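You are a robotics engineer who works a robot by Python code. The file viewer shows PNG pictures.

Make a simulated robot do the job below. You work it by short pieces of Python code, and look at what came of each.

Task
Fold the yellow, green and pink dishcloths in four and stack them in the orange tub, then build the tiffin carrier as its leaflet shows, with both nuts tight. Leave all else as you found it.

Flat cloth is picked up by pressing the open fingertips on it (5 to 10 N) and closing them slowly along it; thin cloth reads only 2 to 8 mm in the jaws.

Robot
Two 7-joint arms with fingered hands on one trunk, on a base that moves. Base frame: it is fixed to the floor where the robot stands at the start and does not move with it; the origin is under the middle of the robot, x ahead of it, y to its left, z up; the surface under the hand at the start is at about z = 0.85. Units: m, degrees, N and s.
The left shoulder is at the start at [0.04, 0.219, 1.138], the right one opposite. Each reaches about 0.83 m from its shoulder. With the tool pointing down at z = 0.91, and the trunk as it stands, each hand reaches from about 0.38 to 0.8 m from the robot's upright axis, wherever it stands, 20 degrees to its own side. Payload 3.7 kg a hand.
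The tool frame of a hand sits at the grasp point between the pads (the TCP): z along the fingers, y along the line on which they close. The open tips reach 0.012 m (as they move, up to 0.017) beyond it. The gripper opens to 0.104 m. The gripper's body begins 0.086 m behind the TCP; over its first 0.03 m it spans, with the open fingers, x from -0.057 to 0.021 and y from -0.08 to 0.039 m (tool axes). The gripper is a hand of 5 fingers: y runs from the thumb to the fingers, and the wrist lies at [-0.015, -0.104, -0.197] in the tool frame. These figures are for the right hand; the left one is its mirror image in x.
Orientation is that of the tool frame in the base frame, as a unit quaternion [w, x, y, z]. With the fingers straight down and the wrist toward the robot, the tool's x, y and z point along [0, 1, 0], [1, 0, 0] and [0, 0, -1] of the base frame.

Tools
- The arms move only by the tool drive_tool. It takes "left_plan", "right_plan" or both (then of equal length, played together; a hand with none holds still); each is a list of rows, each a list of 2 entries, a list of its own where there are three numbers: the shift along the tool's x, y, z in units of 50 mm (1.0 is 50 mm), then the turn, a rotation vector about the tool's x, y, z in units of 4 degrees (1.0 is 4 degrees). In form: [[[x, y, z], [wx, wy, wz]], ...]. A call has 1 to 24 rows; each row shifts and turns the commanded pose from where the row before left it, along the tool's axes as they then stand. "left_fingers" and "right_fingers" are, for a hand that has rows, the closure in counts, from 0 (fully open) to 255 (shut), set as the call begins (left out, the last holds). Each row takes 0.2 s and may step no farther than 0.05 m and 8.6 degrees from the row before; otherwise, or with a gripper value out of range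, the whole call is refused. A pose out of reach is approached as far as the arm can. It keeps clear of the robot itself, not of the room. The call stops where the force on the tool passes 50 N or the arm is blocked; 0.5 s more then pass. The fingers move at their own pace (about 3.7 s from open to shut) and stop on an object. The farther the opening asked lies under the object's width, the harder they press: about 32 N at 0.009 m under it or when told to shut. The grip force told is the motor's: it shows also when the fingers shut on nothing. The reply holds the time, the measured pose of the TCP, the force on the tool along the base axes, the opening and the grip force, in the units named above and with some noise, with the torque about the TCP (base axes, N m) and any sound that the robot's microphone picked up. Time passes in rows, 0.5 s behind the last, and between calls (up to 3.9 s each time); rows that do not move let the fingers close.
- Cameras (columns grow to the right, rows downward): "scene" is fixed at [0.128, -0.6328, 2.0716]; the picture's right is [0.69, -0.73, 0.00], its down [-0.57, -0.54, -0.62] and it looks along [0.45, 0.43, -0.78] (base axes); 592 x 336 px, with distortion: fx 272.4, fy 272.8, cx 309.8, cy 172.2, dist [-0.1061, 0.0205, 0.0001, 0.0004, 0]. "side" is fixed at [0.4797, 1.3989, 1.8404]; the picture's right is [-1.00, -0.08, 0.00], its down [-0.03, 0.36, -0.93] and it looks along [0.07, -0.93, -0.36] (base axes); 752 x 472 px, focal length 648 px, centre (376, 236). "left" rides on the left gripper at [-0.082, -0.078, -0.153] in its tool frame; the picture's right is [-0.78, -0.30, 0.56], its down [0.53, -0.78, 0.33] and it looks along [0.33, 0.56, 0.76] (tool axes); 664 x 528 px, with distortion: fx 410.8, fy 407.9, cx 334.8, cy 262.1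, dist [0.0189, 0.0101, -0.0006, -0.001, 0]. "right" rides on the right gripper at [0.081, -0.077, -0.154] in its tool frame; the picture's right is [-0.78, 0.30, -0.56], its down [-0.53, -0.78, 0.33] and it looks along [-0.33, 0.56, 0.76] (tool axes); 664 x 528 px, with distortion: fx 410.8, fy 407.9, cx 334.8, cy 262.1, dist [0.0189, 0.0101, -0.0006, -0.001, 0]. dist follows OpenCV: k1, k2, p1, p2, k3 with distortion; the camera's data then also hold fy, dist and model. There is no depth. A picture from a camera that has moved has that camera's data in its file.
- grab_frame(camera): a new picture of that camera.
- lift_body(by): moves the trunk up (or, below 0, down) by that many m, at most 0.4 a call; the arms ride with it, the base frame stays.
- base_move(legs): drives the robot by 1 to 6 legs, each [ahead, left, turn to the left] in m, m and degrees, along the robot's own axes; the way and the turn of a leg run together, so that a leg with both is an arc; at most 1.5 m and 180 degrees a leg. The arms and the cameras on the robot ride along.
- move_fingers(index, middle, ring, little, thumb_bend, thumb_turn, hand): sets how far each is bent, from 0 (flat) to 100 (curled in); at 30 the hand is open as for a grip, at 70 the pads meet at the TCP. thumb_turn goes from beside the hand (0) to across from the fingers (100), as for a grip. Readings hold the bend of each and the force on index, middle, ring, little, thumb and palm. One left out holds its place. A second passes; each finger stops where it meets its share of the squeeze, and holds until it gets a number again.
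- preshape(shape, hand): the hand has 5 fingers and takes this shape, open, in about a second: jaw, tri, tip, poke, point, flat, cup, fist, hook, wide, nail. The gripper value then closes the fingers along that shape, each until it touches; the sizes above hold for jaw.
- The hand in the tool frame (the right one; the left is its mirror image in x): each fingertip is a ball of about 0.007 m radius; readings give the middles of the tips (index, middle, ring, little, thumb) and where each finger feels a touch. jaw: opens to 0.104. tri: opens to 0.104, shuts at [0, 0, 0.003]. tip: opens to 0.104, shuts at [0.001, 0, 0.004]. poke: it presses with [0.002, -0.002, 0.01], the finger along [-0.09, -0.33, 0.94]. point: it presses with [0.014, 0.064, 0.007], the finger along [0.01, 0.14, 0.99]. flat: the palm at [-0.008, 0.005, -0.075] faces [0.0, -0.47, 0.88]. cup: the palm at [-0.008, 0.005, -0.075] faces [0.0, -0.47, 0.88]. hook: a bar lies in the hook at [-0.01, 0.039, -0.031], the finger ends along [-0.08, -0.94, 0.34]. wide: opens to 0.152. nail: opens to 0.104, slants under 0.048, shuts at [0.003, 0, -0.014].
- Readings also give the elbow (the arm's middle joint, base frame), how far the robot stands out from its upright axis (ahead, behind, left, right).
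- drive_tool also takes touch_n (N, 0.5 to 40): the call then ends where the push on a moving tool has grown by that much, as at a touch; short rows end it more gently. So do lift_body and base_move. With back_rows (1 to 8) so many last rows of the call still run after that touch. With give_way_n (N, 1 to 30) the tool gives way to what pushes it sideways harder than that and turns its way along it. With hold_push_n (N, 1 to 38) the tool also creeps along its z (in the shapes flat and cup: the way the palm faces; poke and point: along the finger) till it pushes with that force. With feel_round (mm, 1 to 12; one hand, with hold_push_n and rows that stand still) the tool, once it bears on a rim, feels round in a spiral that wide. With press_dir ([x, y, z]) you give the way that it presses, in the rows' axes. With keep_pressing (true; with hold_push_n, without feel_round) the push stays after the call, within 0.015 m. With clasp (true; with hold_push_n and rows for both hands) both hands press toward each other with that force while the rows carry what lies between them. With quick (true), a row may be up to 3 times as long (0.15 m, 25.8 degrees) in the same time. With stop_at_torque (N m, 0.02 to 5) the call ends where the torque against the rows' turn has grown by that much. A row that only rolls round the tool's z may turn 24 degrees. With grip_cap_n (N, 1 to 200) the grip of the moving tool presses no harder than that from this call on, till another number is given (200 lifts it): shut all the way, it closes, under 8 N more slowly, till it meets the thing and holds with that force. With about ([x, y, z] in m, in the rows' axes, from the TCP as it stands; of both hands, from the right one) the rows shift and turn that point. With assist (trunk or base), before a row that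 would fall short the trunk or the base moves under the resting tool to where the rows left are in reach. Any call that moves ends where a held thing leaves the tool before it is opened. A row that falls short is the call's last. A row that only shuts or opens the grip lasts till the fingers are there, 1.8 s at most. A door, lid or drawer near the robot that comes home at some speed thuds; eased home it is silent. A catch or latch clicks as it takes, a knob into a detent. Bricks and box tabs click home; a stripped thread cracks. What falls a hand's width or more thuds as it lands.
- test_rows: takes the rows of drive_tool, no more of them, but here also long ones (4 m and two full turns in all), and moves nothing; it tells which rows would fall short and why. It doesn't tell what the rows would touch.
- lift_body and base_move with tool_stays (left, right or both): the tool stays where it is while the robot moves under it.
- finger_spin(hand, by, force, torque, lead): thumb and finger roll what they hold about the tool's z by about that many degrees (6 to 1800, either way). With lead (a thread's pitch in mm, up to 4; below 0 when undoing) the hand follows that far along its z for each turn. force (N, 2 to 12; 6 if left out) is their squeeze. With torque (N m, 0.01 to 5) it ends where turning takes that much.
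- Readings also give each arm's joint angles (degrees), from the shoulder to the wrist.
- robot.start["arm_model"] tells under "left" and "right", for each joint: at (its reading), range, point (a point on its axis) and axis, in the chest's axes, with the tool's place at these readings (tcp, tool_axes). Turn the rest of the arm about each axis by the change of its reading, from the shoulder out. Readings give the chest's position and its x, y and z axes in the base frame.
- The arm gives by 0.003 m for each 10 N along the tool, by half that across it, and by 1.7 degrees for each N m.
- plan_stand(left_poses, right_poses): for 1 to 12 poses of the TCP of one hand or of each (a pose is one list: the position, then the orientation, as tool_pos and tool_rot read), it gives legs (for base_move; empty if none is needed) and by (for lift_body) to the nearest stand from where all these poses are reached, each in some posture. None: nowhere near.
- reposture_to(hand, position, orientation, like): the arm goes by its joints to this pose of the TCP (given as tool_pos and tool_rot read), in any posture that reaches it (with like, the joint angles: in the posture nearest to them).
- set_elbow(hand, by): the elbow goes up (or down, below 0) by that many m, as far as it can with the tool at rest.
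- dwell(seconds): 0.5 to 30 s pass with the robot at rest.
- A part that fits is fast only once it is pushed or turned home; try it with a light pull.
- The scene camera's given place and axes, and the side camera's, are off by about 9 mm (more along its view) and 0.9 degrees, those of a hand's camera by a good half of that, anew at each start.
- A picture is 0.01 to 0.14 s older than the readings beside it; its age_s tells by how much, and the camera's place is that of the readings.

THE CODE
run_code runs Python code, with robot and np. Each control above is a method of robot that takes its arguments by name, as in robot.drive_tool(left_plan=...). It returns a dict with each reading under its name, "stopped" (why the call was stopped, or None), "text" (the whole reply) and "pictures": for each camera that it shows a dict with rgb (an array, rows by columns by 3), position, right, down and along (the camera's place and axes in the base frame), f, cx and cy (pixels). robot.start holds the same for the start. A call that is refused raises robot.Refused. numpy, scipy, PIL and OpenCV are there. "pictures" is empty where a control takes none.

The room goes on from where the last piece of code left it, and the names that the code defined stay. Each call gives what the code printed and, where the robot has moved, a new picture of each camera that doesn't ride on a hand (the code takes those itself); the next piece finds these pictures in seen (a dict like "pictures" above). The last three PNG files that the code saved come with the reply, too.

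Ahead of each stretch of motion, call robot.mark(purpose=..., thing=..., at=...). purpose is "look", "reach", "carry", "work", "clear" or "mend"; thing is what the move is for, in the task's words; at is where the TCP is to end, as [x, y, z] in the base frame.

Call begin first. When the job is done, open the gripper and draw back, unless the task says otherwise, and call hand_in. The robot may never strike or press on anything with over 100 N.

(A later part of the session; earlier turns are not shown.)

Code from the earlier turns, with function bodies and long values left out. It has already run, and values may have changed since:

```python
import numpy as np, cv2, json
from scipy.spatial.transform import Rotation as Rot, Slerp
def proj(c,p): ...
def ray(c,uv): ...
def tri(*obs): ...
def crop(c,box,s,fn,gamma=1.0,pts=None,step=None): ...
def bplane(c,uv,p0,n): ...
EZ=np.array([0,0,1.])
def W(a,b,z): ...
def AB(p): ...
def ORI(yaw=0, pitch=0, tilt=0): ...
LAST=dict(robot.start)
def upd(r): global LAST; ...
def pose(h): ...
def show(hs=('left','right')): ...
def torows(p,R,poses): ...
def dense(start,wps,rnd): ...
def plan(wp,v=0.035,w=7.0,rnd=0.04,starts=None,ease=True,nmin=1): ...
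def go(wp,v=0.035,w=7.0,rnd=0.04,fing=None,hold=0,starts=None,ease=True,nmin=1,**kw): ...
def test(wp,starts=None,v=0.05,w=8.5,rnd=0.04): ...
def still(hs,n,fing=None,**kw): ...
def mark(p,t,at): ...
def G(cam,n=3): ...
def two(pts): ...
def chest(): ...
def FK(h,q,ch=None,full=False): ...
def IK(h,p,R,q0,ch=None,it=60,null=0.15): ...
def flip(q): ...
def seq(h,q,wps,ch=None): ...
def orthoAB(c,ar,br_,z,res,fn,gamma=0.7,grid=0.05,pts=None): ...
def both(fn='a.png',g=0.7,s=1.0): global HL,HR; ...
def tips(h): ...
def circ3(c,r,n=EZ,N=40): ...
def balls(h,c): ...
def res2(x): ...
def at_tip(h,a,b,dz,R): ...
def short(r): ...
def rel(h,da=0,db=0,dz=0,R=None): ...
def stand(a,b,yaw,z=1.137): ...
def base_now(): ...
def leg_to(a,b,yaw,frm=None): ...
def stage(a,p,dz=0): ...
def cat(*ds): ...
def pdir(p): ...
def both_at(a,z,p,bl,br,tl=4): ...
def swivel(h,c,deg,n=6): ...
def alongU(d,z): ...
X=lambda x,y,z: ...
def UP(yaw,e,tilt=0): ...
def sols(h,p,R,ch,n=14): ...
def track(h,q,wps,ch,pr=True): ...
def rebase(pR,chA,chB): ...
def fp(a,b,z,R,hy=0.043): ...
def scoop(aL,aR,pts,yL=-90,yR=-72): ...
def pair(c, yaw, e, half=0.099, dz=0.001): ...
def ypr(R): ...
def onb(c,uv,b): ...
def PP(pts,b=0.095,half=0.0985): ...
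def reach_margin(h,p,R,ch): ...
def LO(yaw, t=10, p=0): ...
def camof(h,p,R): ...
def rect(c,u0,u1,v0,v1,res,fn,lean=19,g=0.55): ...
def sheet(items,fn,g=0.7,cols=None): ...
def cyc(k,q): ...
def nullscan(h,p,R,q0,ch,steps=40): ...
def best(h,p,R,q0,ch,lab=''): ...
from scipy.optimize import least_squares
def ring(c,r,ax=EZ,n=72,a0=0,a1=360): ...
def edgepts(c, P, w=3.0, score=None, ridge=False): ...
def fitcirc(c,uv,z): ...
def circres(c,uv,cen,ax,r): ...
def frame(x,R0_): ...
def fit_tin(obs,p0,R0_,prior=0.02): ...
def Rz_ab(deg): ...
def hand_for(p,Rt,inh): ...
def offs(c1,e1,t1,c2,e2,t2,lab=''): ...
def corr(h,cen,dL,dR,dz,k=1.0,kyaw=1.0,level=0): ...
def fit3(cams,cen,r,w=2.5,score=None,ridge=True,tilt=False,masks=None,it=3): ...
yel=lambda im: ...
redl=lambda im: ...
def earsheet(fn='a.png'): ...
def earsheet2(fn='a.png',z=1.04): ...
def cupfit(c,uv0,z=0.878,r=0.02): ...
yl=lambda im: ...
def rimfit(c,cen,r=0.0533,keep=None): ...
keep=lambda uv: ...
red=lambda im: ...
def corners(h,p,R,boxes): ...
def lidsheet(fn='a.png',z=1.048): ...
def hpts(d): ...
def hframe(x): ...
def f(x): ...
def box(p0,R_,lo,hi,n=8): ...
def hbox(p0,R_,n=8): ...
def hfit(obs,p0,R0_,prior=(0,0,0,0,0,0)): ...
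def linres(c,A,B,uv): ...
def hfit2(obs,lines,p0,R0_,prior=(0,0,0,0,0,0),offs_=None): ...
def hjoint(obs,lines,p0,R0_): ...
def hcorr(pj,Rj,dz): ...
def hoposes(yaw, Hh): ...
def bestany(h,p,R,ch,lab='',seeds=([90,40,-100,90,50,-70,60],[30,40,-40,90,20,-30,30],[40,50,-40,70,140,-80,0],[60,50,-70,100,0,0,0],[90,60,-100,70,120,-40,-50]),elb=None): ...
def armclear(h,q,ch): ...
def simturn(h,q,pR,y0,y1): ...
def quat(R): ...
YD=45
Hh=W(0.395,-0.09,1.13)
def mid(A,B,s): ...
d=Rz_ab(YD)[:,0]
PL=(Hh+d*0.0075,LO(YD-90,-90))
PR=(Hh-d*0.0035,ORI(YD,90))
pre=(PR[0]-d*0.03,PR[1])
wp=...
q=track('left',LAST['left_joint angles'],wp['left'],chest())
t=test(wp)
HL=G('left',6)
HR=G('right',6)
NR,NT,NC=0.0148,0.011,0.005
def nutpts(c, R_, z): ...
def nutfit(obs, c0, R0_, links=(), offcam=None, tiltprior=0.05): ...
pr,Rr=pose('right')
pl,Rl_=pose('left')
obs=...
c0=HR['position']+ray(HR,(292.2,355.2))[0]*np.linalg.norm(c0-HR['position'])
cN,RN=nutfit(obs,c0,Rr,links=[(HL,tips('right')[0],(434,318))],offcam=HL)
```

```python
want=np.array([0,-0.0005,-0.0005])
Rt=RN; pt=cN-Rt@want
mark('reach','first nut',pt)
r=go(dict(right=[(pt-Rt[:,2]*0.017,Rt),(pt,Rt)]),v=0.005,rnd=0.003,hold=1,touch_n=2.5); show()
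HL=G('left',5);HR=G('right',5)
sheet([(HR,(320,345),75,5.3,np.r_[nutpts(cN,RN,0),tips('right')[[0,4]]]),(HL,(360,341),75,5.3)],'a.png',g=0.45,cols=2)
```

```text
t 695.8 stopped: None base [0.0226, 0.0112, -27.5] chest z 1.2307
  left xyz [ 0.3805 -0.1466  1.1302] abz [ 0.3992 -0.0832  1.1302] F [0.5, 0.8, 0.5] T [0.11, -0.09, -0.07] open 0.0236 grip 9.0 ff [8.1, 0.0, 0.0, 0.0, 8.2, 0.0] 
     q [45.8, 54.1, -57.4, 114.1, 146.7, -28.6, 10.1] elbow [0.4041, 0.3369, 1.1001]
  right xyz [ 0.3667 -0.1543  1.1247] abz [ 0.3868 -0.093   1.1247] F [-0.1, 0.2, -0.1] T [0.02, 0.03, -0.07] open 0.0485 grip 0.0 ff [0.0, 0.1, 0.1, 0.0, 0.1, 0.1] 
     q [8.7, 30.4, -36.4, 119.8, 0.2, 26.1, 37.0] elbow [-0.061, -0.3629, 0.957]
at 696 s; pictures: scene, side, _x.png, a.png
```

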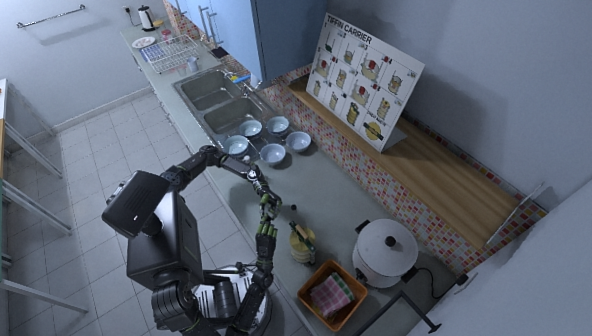

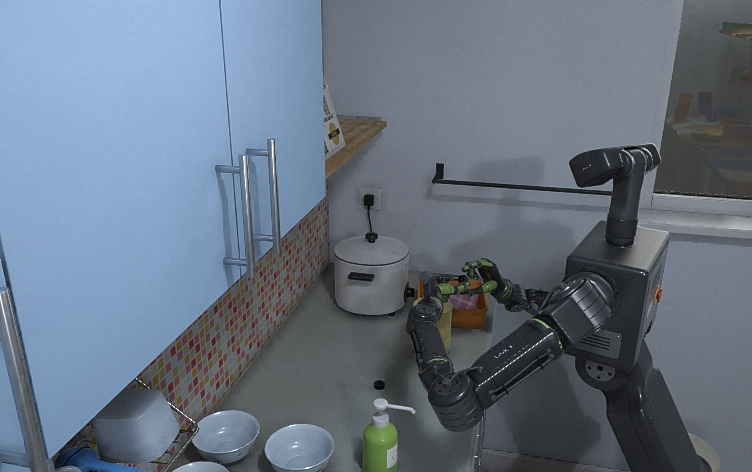

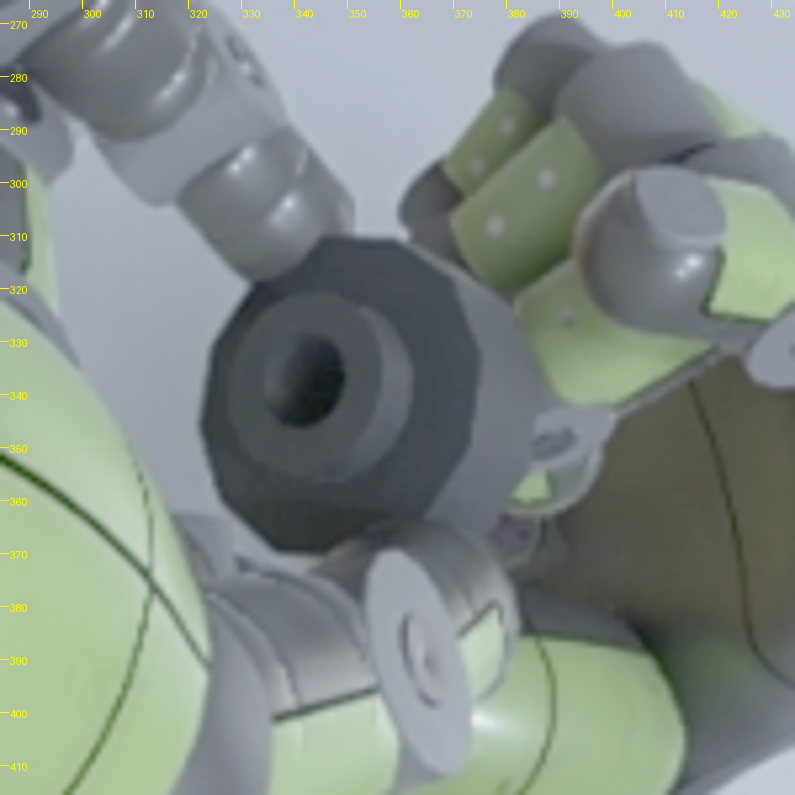

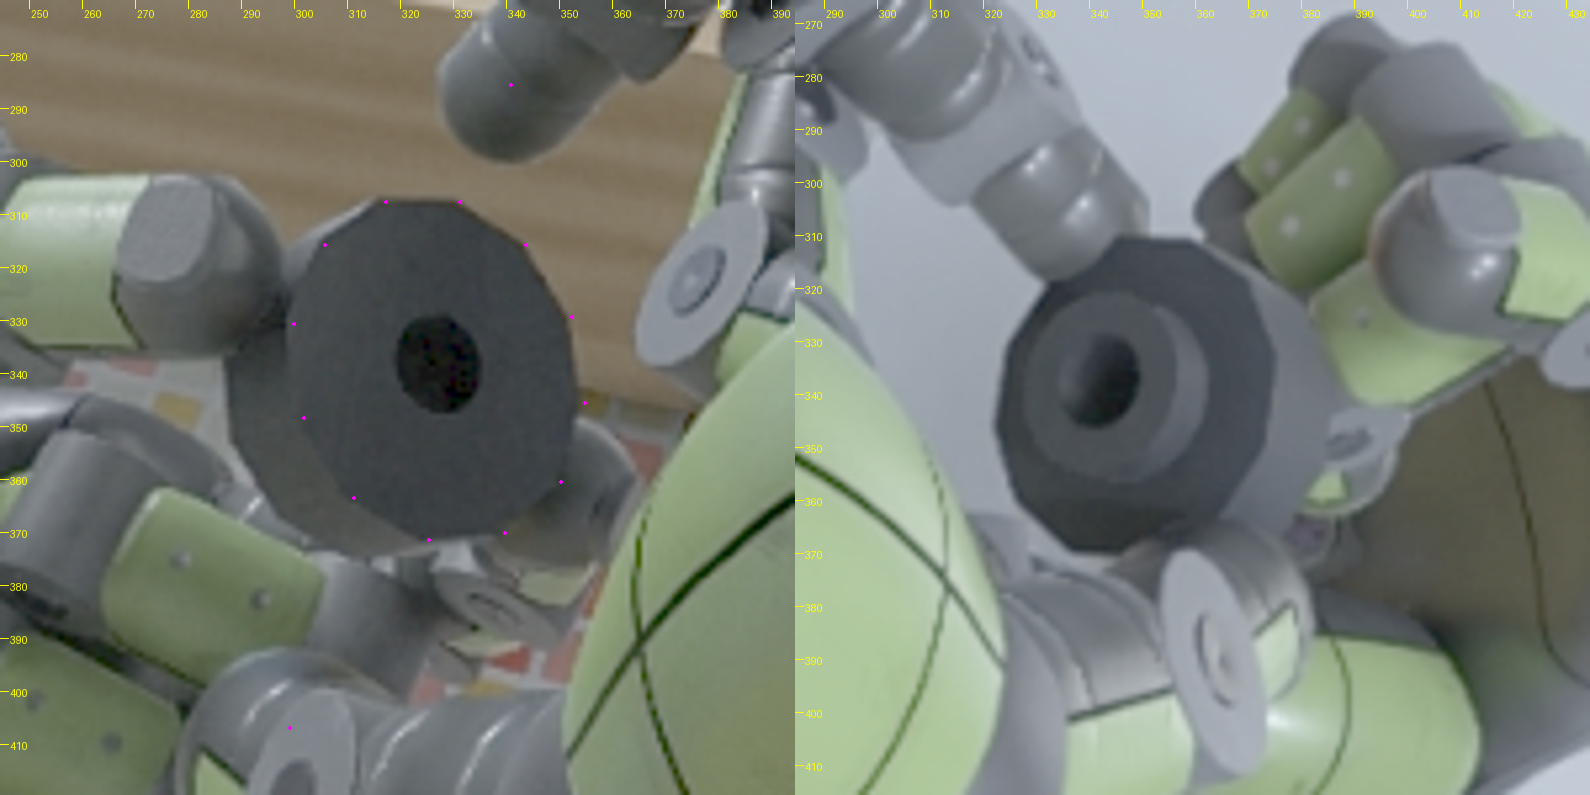

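```python
r=still('right',8,dict(right=255),grip_cap_n=12); show(); print(LAST['right_fingertips'],LAST.get('right_touch'))
HL=G('left',4);HR=G('right',4)
sheet([(HR,(320,345),75,5.3),(HL,(360,341),75,5.3)],'a.png',g=0.45,cols=2)
```

```text
t 698.8 stopped: None base [0.0226, 0.0112, -27.5] chest z 1.2307
  left xyz [ 0.3803 -0.1467  1.1299] abz [ 0.399  -0.0833  1.1299] F [0.2, 0.4, -1.1] T [0.11, -0.09, -0.06] open 0.0239 grip 10.0 ff [9.3, 0.0, 0.0, 0.0, 8.9, 0.1] 
     q [45.8, 54.0, -57.5, 114.1, 146.7, -28.6, 10.0] elbow [0.4041, 0.3369, 1.1001]
  right xyz [ 0.3668 -0.1544  1.1249] abz [ 0.3869 -0.0931  1.1249] F [0.1, 0.4, 1.4] T [0.03, 0.02, -0.06] open 0.0245 grip 5.1 ff [5.7, 0.0, 0.0, 0.0, 4.6, 0.1] 
     q [8.7, 30.4, -36.4, 119.8, 0.3, 26.1, 37.0] elbow [-0.061, -0.3629, 0.957]
[[-0.0005, 0.0192, 0.0033], [-0.0092, -0.0015, -0.0576], [-0.0253, -0.0064, -0.0639], [-0.0376, -0.0064, -0.0697], [0.0009, -0.0212, 0.0032]] [[0.0001, 0.015, 0.0035], None, None, None, [0.0003, -0.0151, 0.0031]]
at 699 s; pictures: scene, side, _x.png, a.png
```

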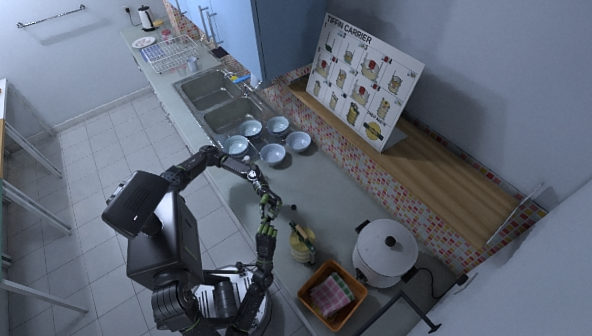

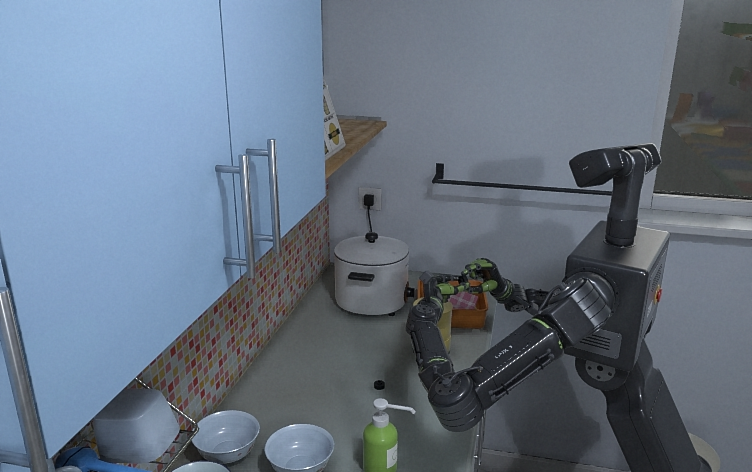

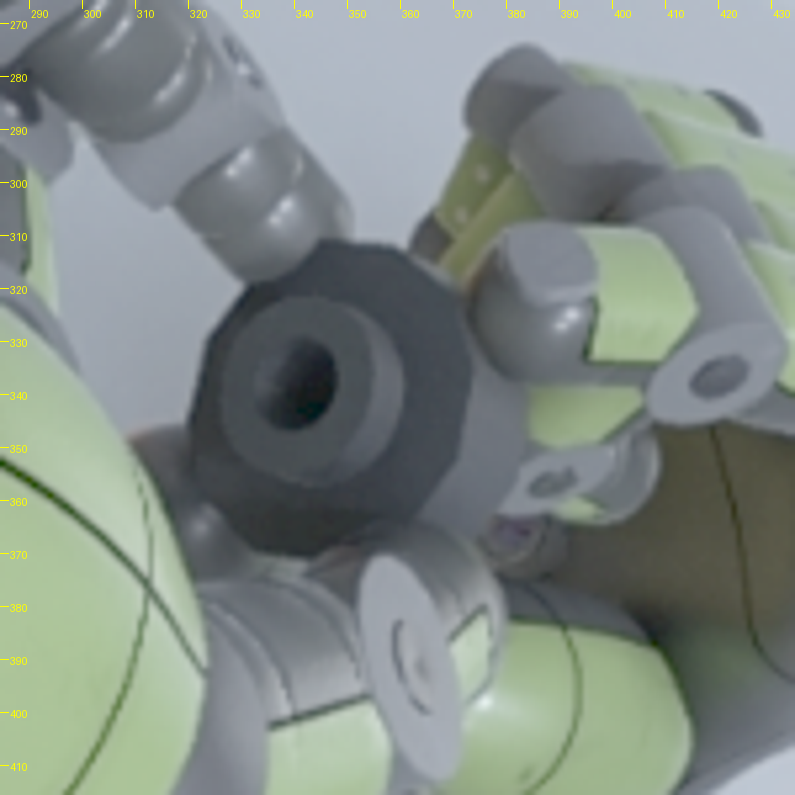

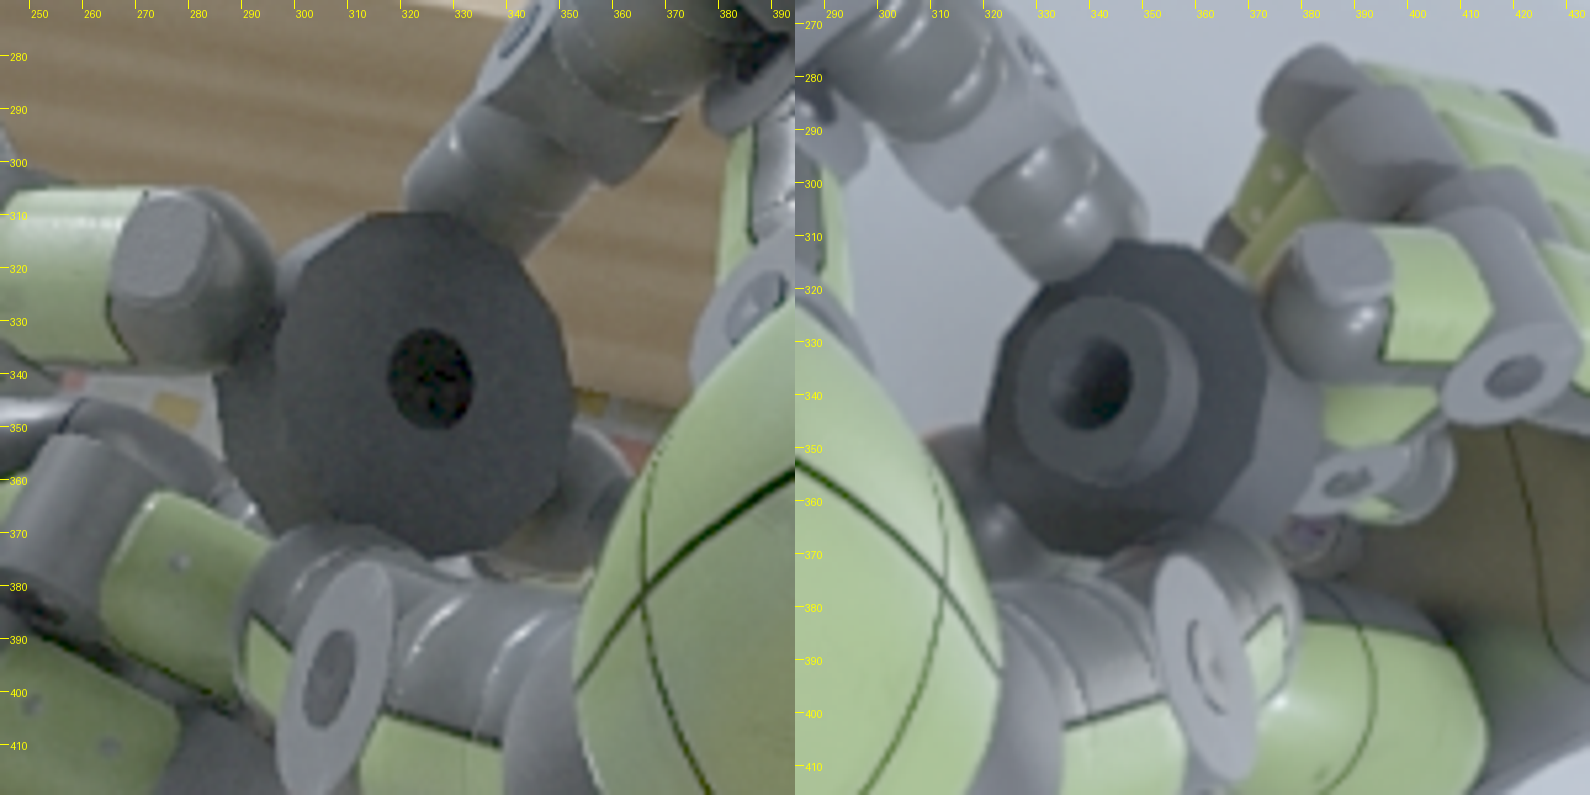

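```python
pl,Rl_=pose('left'); pr,Rr=pose('right')
wp=dict(left=[(pl+d*0.04,Rl_),(W(0.53,0.0,1.07),LO(-46,-40)),(W(0.575,0.03,0.98),LO(-49,-8)),(W(0.585,0.034,0.92),ORI(-49))],
        right=[(pr,Rr),(W(0.425,-0.11,1.125),ORI(28,62)),(W(0.47,-0.119,1.105),ORI(25,22)),(W(0.482,-0.119,1.075),ORI(32,0))])
q=track('left',LAST['left_joint angles'],wp['left'],chest())
q=track('right',LAST['right_joint angles'],wp['right']+[(W(0.482,-0.119,1.035),ORI(32,0)),(W(0.482,-0.119,1.035),ORI(-30,0))],chest())
t=test(wp)
t=test(dict(right=wp['right'][1:]+[(W(0.482,-0.119,1.035),ORI(32,0)),(W(0.482,-0.119,1.035),ORI(-30,0))]))
```

```text
left [ 0.43 -0.06  1.13] [ 43.  55. -51. 108. 148. -37.   9.] err 0.000 step 4 elb [0.34 0.41 1.1 ] wr [0.49 0.16 1.12]
  left [0.53 0.   1.07] [ 67.  56. -62.  97. 108. -56.  16.] err 0.000 step 6 elb [0.37 0.4  1.16] wr [0.56 0.17 1.21]
  left [0.57 0.03 0.98] [ 69.  54. -72. 100.  76. -55.  16.] err 0.000 step 7 elb [0.38 0.38 1.16] wr [0.54 0.14 1.17]
  left [0.58 0.03 0.92] [ 64.  51. -76.  99.  62. -51.  19.] err 0.000 step 7 elb [0.38 0.38 1.14] wr [0.53 0.12 1.12]
  right [ 0.39 -0.09  1.12] [  9.  30. -36. 119.   0.  27.  37.] err 0.000 step 1 elb [-0.   -0.37  0.96] wr [ 0.26 -0.24  1.02]
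  right [ 0.42 -0.11  1.12] [ 23.  36. -41. 136.   4. -27.  40.] err 0.000 step 11 elb [ 0.05 -0.41  1.  ] wr [ 0.24 -0.23  1.13]
  right [ 0.47 -0.12  1.1 ] [ 63.  31. -55. 122.  45. -69.  35.] err 0.000 step 9 elb [ 0.18 -0.43  1.11] wr [ 0.32 -0.2   1.25]
  right [ 0.48 -0.12  1.08] [ 74.  23. -62. 102.  65. -80.  21.] err 0.000 step 8 elb [ 0.23 -0.4   1.16] wr [ 0.4  -0.19  1.27]
  right [ 0.48 -0.12  1.03] [ 70.  24. -64. 103.  61. -76.  21.] err 0.000 step 4 elb [ 0.22 -0.4   1.14] wr [ 0.4  -0.19  1.23]
  right [ 0.48 -0.12  1.03] [  74.   10.  -72.  102.   38. -109.   87.] err 0.000 step 10 elb [ 0.27 -0.34  1.15] wr [ 0.38 -0.08  1.23]
every row is in reach
left fingertips at the last pose, as now bent (base frame): [[0.593, -0.078, 0.916], [0.588, -0.054, 0.979], [0.602, -0.044, 0.985], [0.611, -0.037, 0.99], [0.573, -0.044, 0.917]]
right fingertips at the last pose, as now bent (base frame): [[0.473, -0.188, 1.07], [0.458, -0.204, 1.132], [0.46, -0.221, 1.138], [0.465, -0.232, 1.145], [0.436, -0.204, 1.071]]
every row is in reach
right fingertips at the last pose, as now bent (base frame): [[0.471, -0.208, 1.031], [0.449, -0.201, 1.093], [0.436, -0.211, 1.099], [0.428, -0.22, 1.105], [0.44, -0.182, 1.032]]
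at 699 s; pictures: scene, side
```

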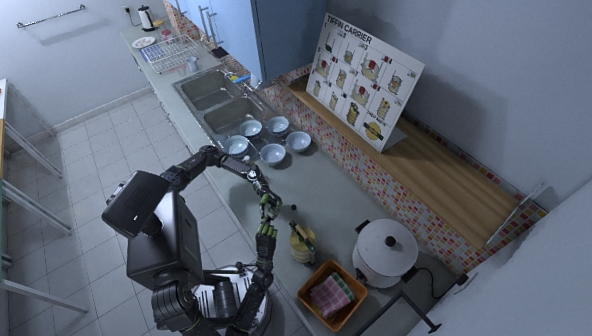

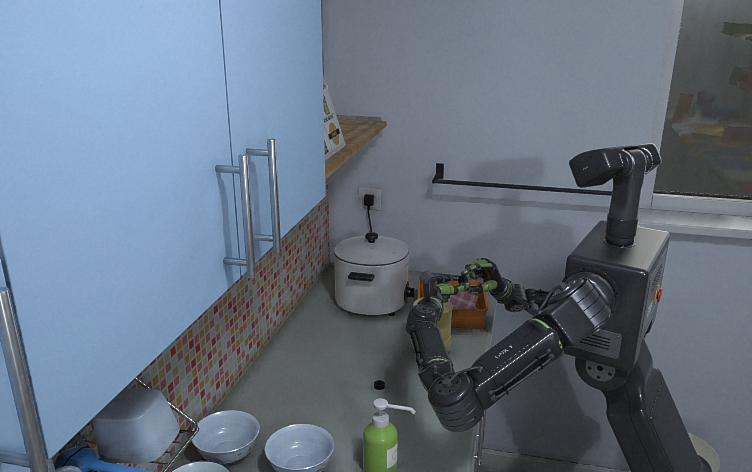

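```python
mark('clear','first nut',pl+d*0.04)
still('left',3,dict(left=150)); print(LAST['left_opening'],LAST['left_finger forces'],'right',LAST['right_opening'],LAST['right_finger forces'])
if LAST['right_finger forces'][0]>2 and LAST['right_opening']>0.02:
    r=go(dict(left=[(pl+d*0.035,Rl_)]),v=0.015)
    viewL=(W(0.53,0.0,1.07),LO(-46,-58))
    A0=pose('left')
    wp=dict(left=[mid(A0,viewL,0.55),mid(A0,viewL,0.9),viewL],right=[(W(0.42,-0.11,1.125),ORI(28,62)),(W(0.47,-0.119,1.105),ORI(25,22)),(W(0.482,-0.119,1.072),ORI(32,0))])
    mark('carry','first nut',W(0.482,-0.119,1.047))
    r=go(wp,v=0.028,w=6,rnd=0.03,hold=1); show(); print(LAST['right_touch'])
    both('b.png')
```

```text
0.0429 [0.0, 0.0, 0.1, 0.0, 0.1, 0.1] right 0.0245 [5.1, 0.0, 0.0, 0.0, 5.3, 0.0]
t 706.1 stopped: None base [0.0226, 0.0112, -27.5] chest z 1.2301
  left xyz [ 0.5231 -0.0864  1.0708] abz [ 0.5302 -0.0007  1.0708] F [-0.1, 0.2, 0.0] T [0.02, -0.03, -0.01] open 0.0429 grip 0.0 ff [0.1, 0.0, 0.0, 0.0, 0.0, 0.0] 
     q [56.4, 54.0, -53.0, 89.7, 124.3, -57.7, 7.7] elbow [0.4239, 0.3281, 1.13]
  right xyz [ 0.4566 -0.1952  1.0723] abz [ 0.4821 -0.1188  1.0723] F [0.4, 0.2, 0.2] T [-0.04, 0.05, 0.01] open 0.0264 grip 5.2 ff [5.0, 0.1, 0.0, 0.1, 5.4, 0.0] 
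     q [71.0, 21.6, -58.3, 103.3, 62.3, -82.7, 21.2] elbow [0.1658, -0.424, 1.142]
[[0.0011, 0.0139, 0.0042], None, None, None, [-0.0002, -0.0161, 0.0032]]
at 706 s; pictures: scene, side, b.png
```

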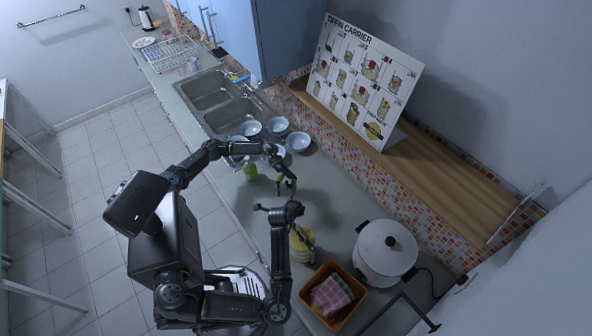

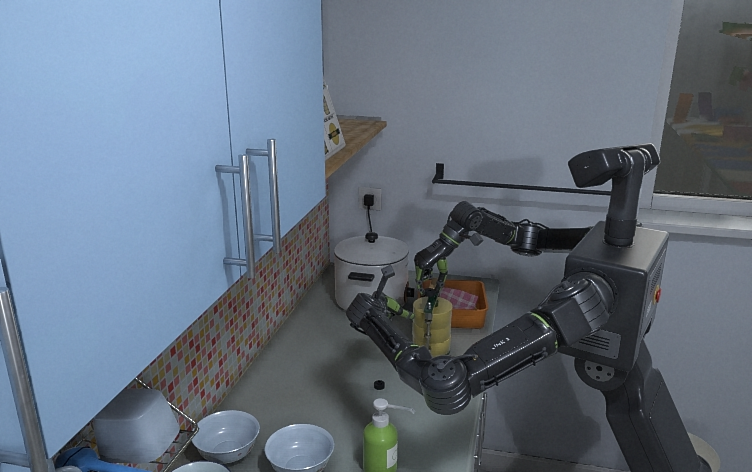

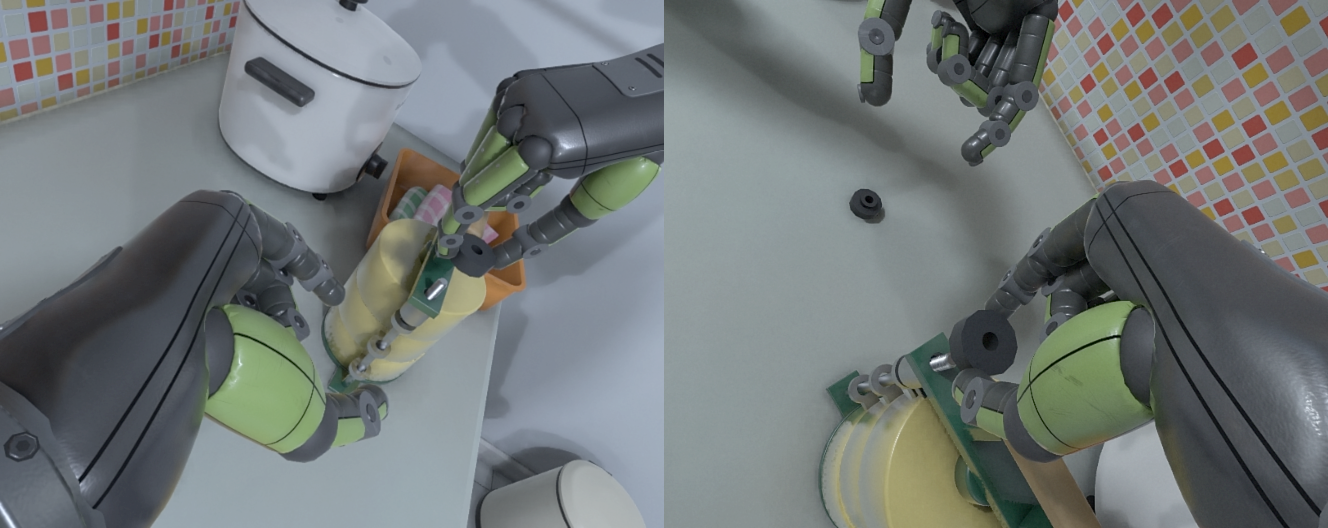

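```python
HL=G('left',6);HR=G('right',6);D=G('side',8)
sheet([(HR,(305,350),55,7.5),(HL,(455,272),42,9.8)],'a.png',g=0.42,cols=2)
sheet([(D,(430,297),18,20)],'c.png',g=0.5)
```

```text
at 706 s; pictures: a.png, _x.png, c.png
```

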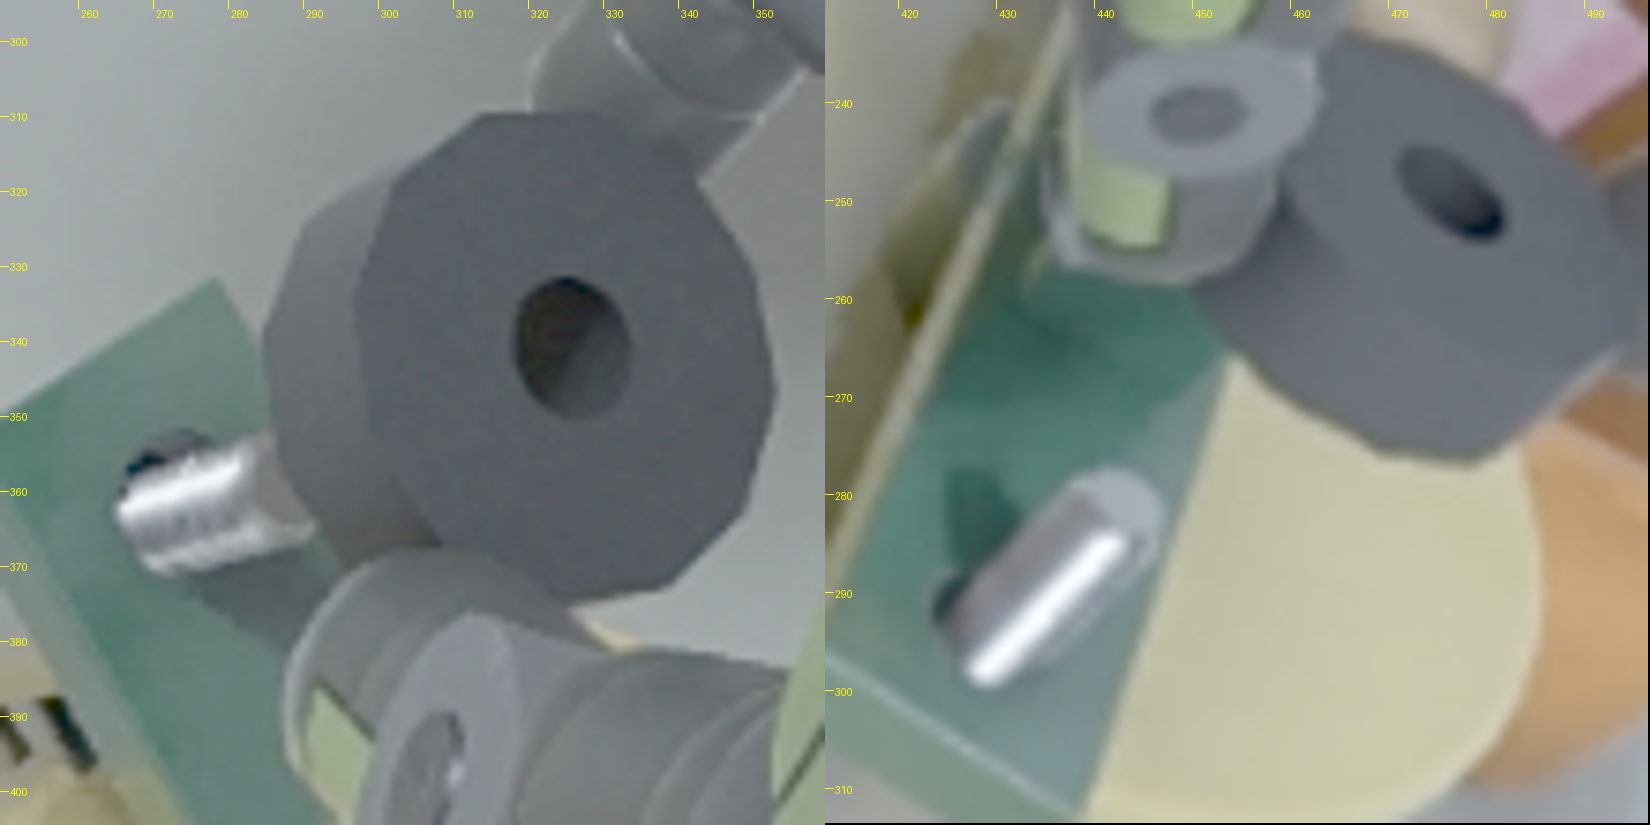

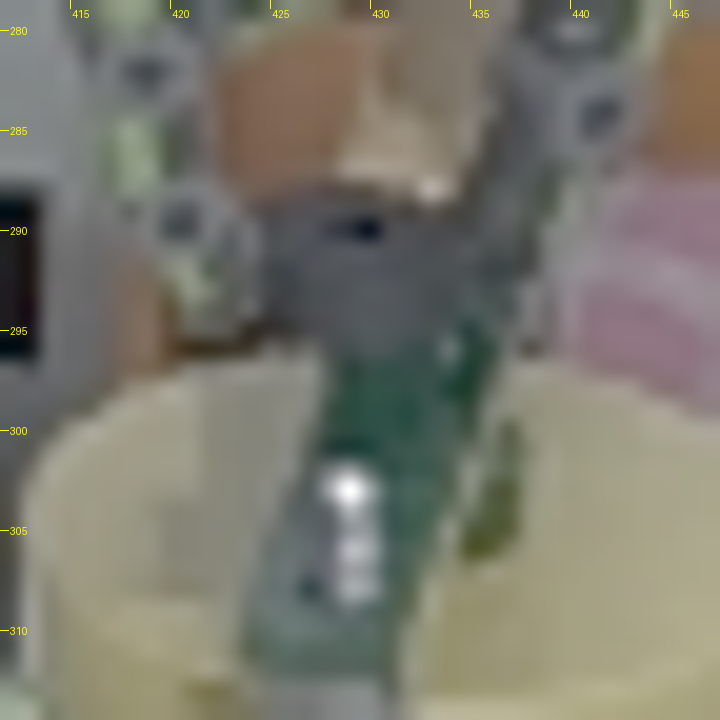

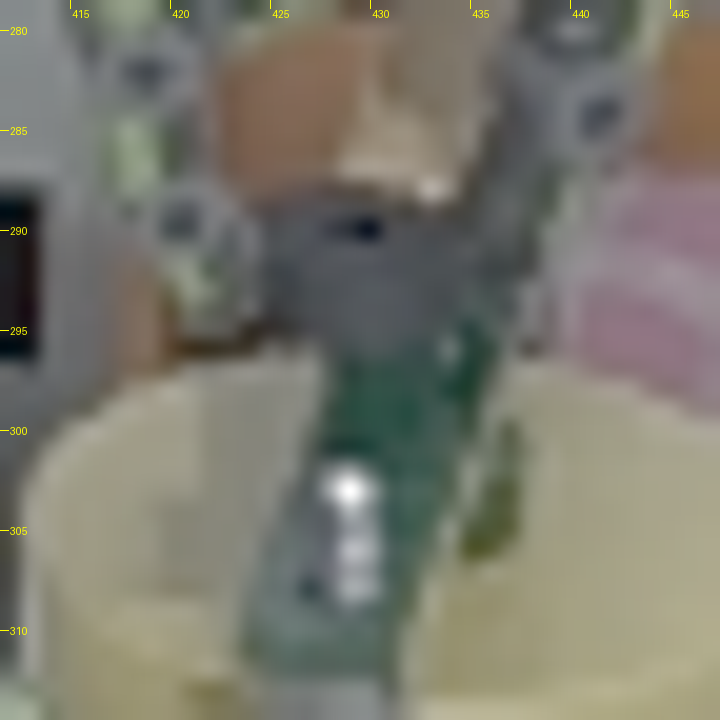

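```python
pr,Rr=pose('right')
obs=[(HR,'c',0,(325.8,341)),(HR,'v',0,[(314,309.6),(329,309.3),(350.3,331),(353,347),(349.3,362.5),(339,373),(325.5,375),(299,351.5),(296.7,334.5),(302,319.3)]),(HR,'v',NT,[(290,324.5),(284.6,339),(286.5,355)]),
     (HL,'c',0,(476.3,249.2)),(HL,'v',NT,[(469,275.5),(478.5,277),(459.5,270.5),(450,259.5)])]
cN,RN=nutfit(obs,pr,Rr,offcam=HL)
print('nut in tool',np.round(Rr.T@(cN-pr),4),np.round(np.degrees(Rot.from_matrix(Rr.T@RN).as_rotvec()),1),'axis',AB(RN[:,2]))
def shifted(c,P,uv): # move camera c sideways so that P falls on pixel uv
    d_=ray(c,uv)[0]; e=P-c['position']; o=dict(c); o['position']=c['position']+e-d_*(e@d_); return o
HLs=shifted(HL,cN,(476.3,249.2)); print('HL shift',AB(HLs['position']-HL['position']))
tip,res=tri((HR,(287.7,359.2)),(HLs,(442.8,281))); print('nut',AB(cN),'tip',AB(tip),res,'collar end minus tip mm',np.round(AB(cN+RN[:,2]*0.016-tip)*1000,1))
Ds=shifted(D,cN,(429.6,290)); t2,res=tri((HR,(287.7,359.2)),(Ds,(429,302.7))); print(AB(t2),res)
```

```text
rms 0.55 sd mm [0.35 0.16 0.58] deg [0.6 0.5 0.3] cam off [ 4.6 -0.   0.2]
nut in tool [ 0.0014 -0.0023 -0.0031] [ 0.2 -0.2 -1.8] axis [-0.0011 -0.0094 -1.    ]
HL shift [-0.0044  0.0009  0.0004]
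nut [ 0.4795 -0.1189  1.0754] tip [ 0.4804 -0.1219  1.0358] [0.0004 0.0004] collar end minus tip mm [-1.   2.8 23.6]
[ 0.4802 -0.1217  1.0356] [0. 0.]
at 706 s; pictures: none, as the robot has not moved
```

```python
off=cN+RN[:,2]*0.016-tip; z_contact=pr[2]-off[2]; print('TCP z at tip level',z_contact)
pc=pr-np.r_[off[:2],0]
r=go(dict(right=[(pc-EZ*0.012,Rr),(np.r_[pc[:2],z_contact+0.003],Rr)]),v=0.006,rnd=0.003)
show('right')
r=go(dict(right=[(np.r_[pc[:2],z_contact-0.008],Rr)]),v=0.001,ease=False,touch_n=2)
show('right'); print(pose('right')[0][2]-z_contact,LAST['right_touch'])
HL=G('left',6);HR=G('right',6);D=G('side',8)
sheet([(HR,(305,350),55,7.5),(HL,(445,280),42,9.8)],'a.png',g=0.42,cols=2)
```

```text
TCP z at tip level 1.048669492671398
t 708.2 stopped: None base [0.0226, 0.0112, -27.5] chest z 1.2301
  right xyz [ 0.4569 -0.1987  1.0512] abz [ 0.483  -0.1223  1.0512] F [0.3, 0.2, 0.3] T [-0.05, 0.05, 0.01] open 0.0268 grip 5.3 ff [5.0, 0.0, 0.0, 0.0, 5.3, 0.1] 
     q [68.6, 22.5, -59.2, 103.5, 60.6, -80.6, 20.3] elbow [0.1589, -0.4258, 1.1309]
t 710.6 stopped: None base [0.0226, 0.0112, -27.5] chest z 1.2299
  right xyz [ 0.4568 -0.1982  1.0407] abz [ 0.4828 -0.1218  1.0407] F [0.4, 0.2, 0.4] T [-0.04, 0.07, 0.01] open 0.0268 grip 5.0 ff [5.1, 0.1, 0.1, 0.0, 5.4, 0.1] 
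     q [68.1, 23.0, -60.7, 103.6, 60.1, -78.9, 20.6] elbow [0.1562, -0.427, 1.1281]
-0.007969492671398015 [[0.0011, 0.0133, 0.0046], None, None, None, [0.0, -0.0164, 0.0021]]
at 711 s; pictures: scene, side, _x.png, a.png
```

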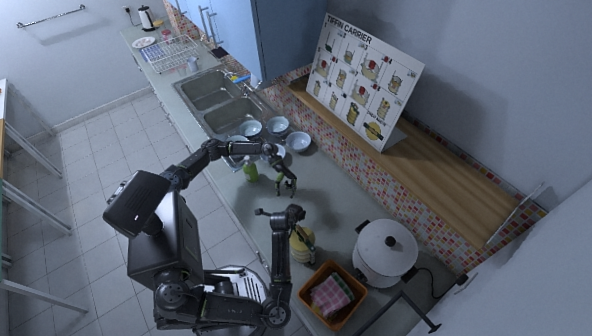

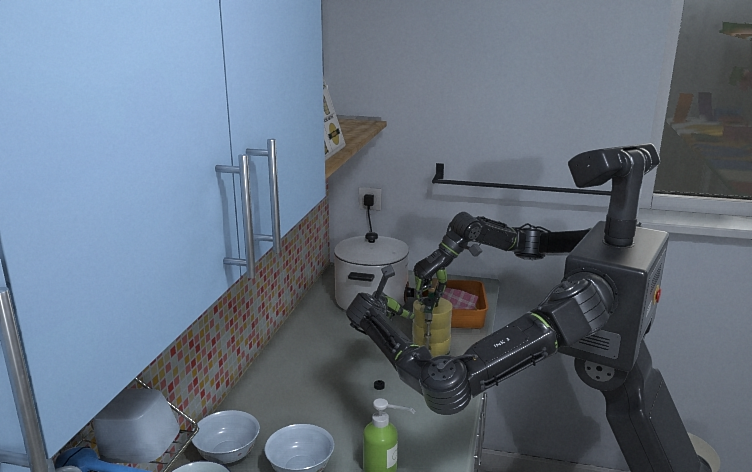

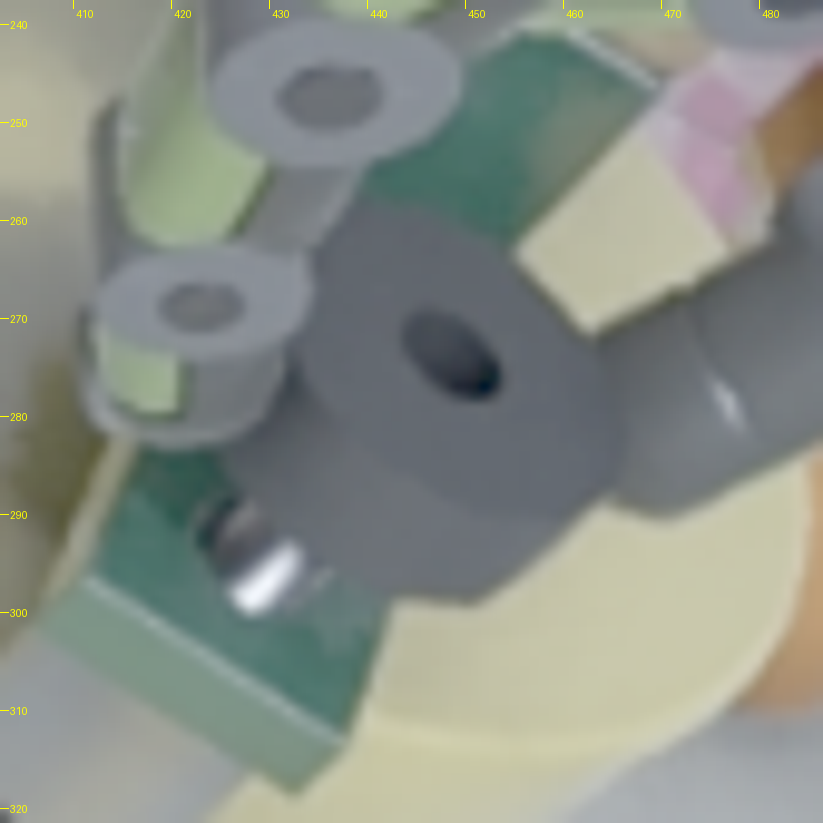

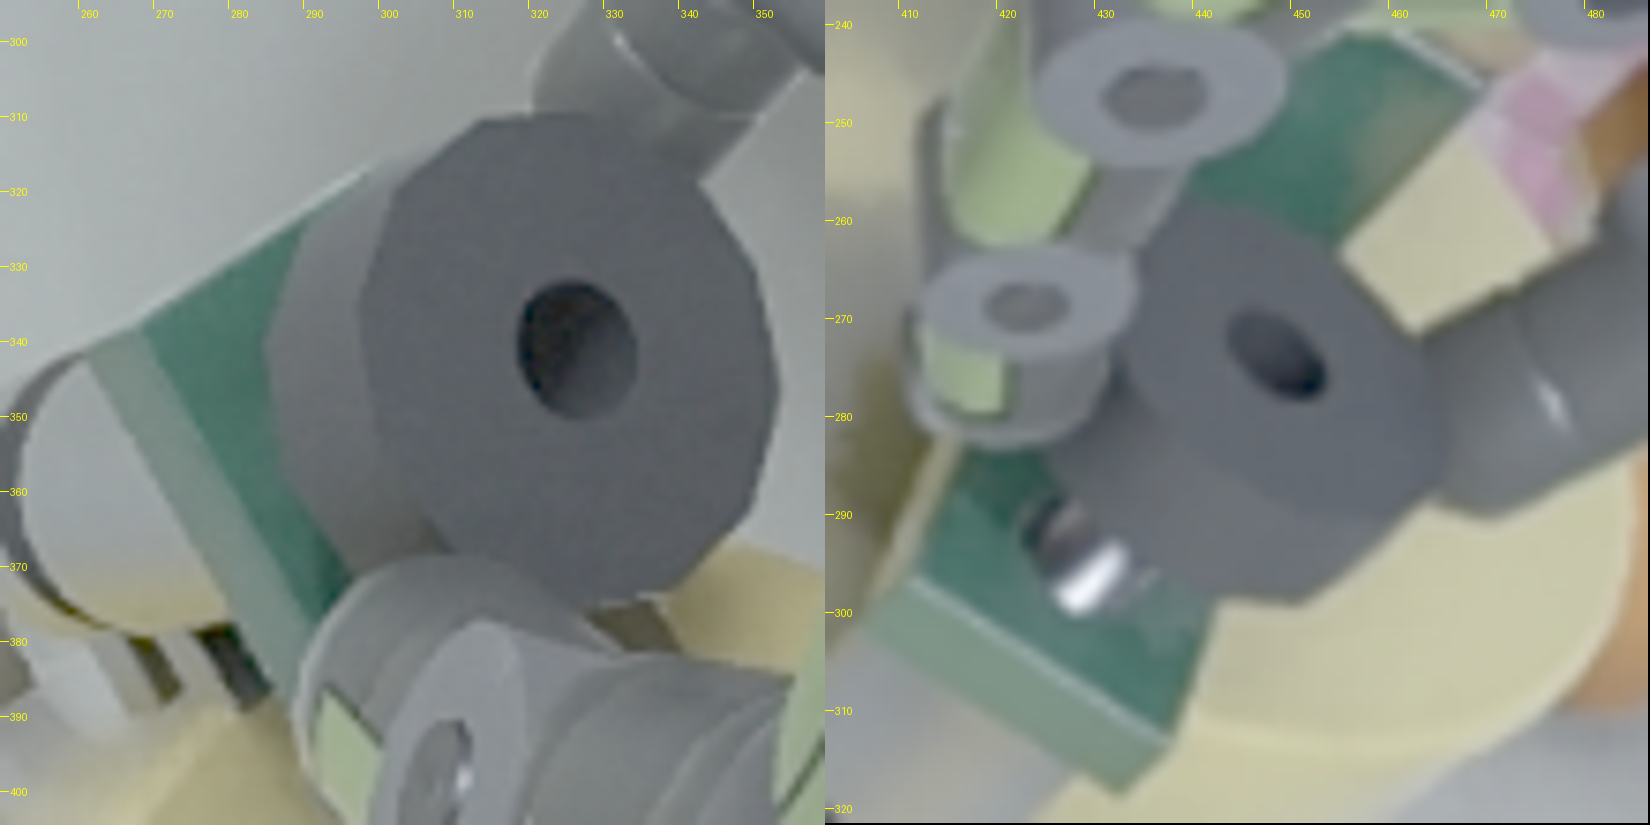

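```python
p,R=pose('right')
r=go(dict(right=[(p-EZ*0.010,R)]),v=0.001,ease=False,touch_n=2)
show('right'); print(pose('right')[0][2]-z_contact,LAST['right_touch']); print(r['text'][-400:])
HL=G('left',6);HR=G('right',6);D=G('side',8)
sheet([(HR,(305,350),55,7.5),(HL,(445,280),42,9.8)],'a.png',g=0.42,cols=2)
```

```text
STOP stopped in row 8 (right hand): the force on the tool changed by as much as was asked; the commanded pose now lies on the row's line, as far along as the tool got
t 712.6 stopped: stopped in row 8 (right hand): the force on the tool changed by as much as was asked; the commanded pose now lies on the row's line, as far along as the tool got base [0.0226, 0.0112, -27.5] chest z 1.2299
  right xyz [ 0.4563 -0.1983  1.0359] abz [ 0.4823 -0.122   1.0359] F [-0.3, -0.2, 1.4] T [-0.03, 0.03, 0.01] open 0.0249 grip 7.4 ff [5.9, 0.1, 0.0, 0.0, 7.2, 0.0] 
     q [67.6, 23.1, -60.9, 103.7, 59.6, -78.5, 20.5] elbow [0.1551, -0.427, 1.126]
-0.01276949267139793 [[0.0007, 0.0144, 0.0042], None, None, None, [0.0003, -0.0152, 0.0037]]
down, up): [-0.468, 0.004]
robot x, y, heading: [0.0226, 0.0112, -27.5]
stands out: [0.57, 0.29, 0.54, 0.4]
chest position: [0.0244, 0.01, 1.2299]
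chest axes: [[0.8887, -0.4585, -0.0028], [0.4585, 0.8887, -0.0009], [0.0029, -0.0005, 1.0]]
stopped in row 8 (right hand): the force on the tool changed by as much as was asked; the commanded pose now lies on the row's line, as far along as the tool got
at 713 s; pictures: scene, side, _x.png, a.png
```

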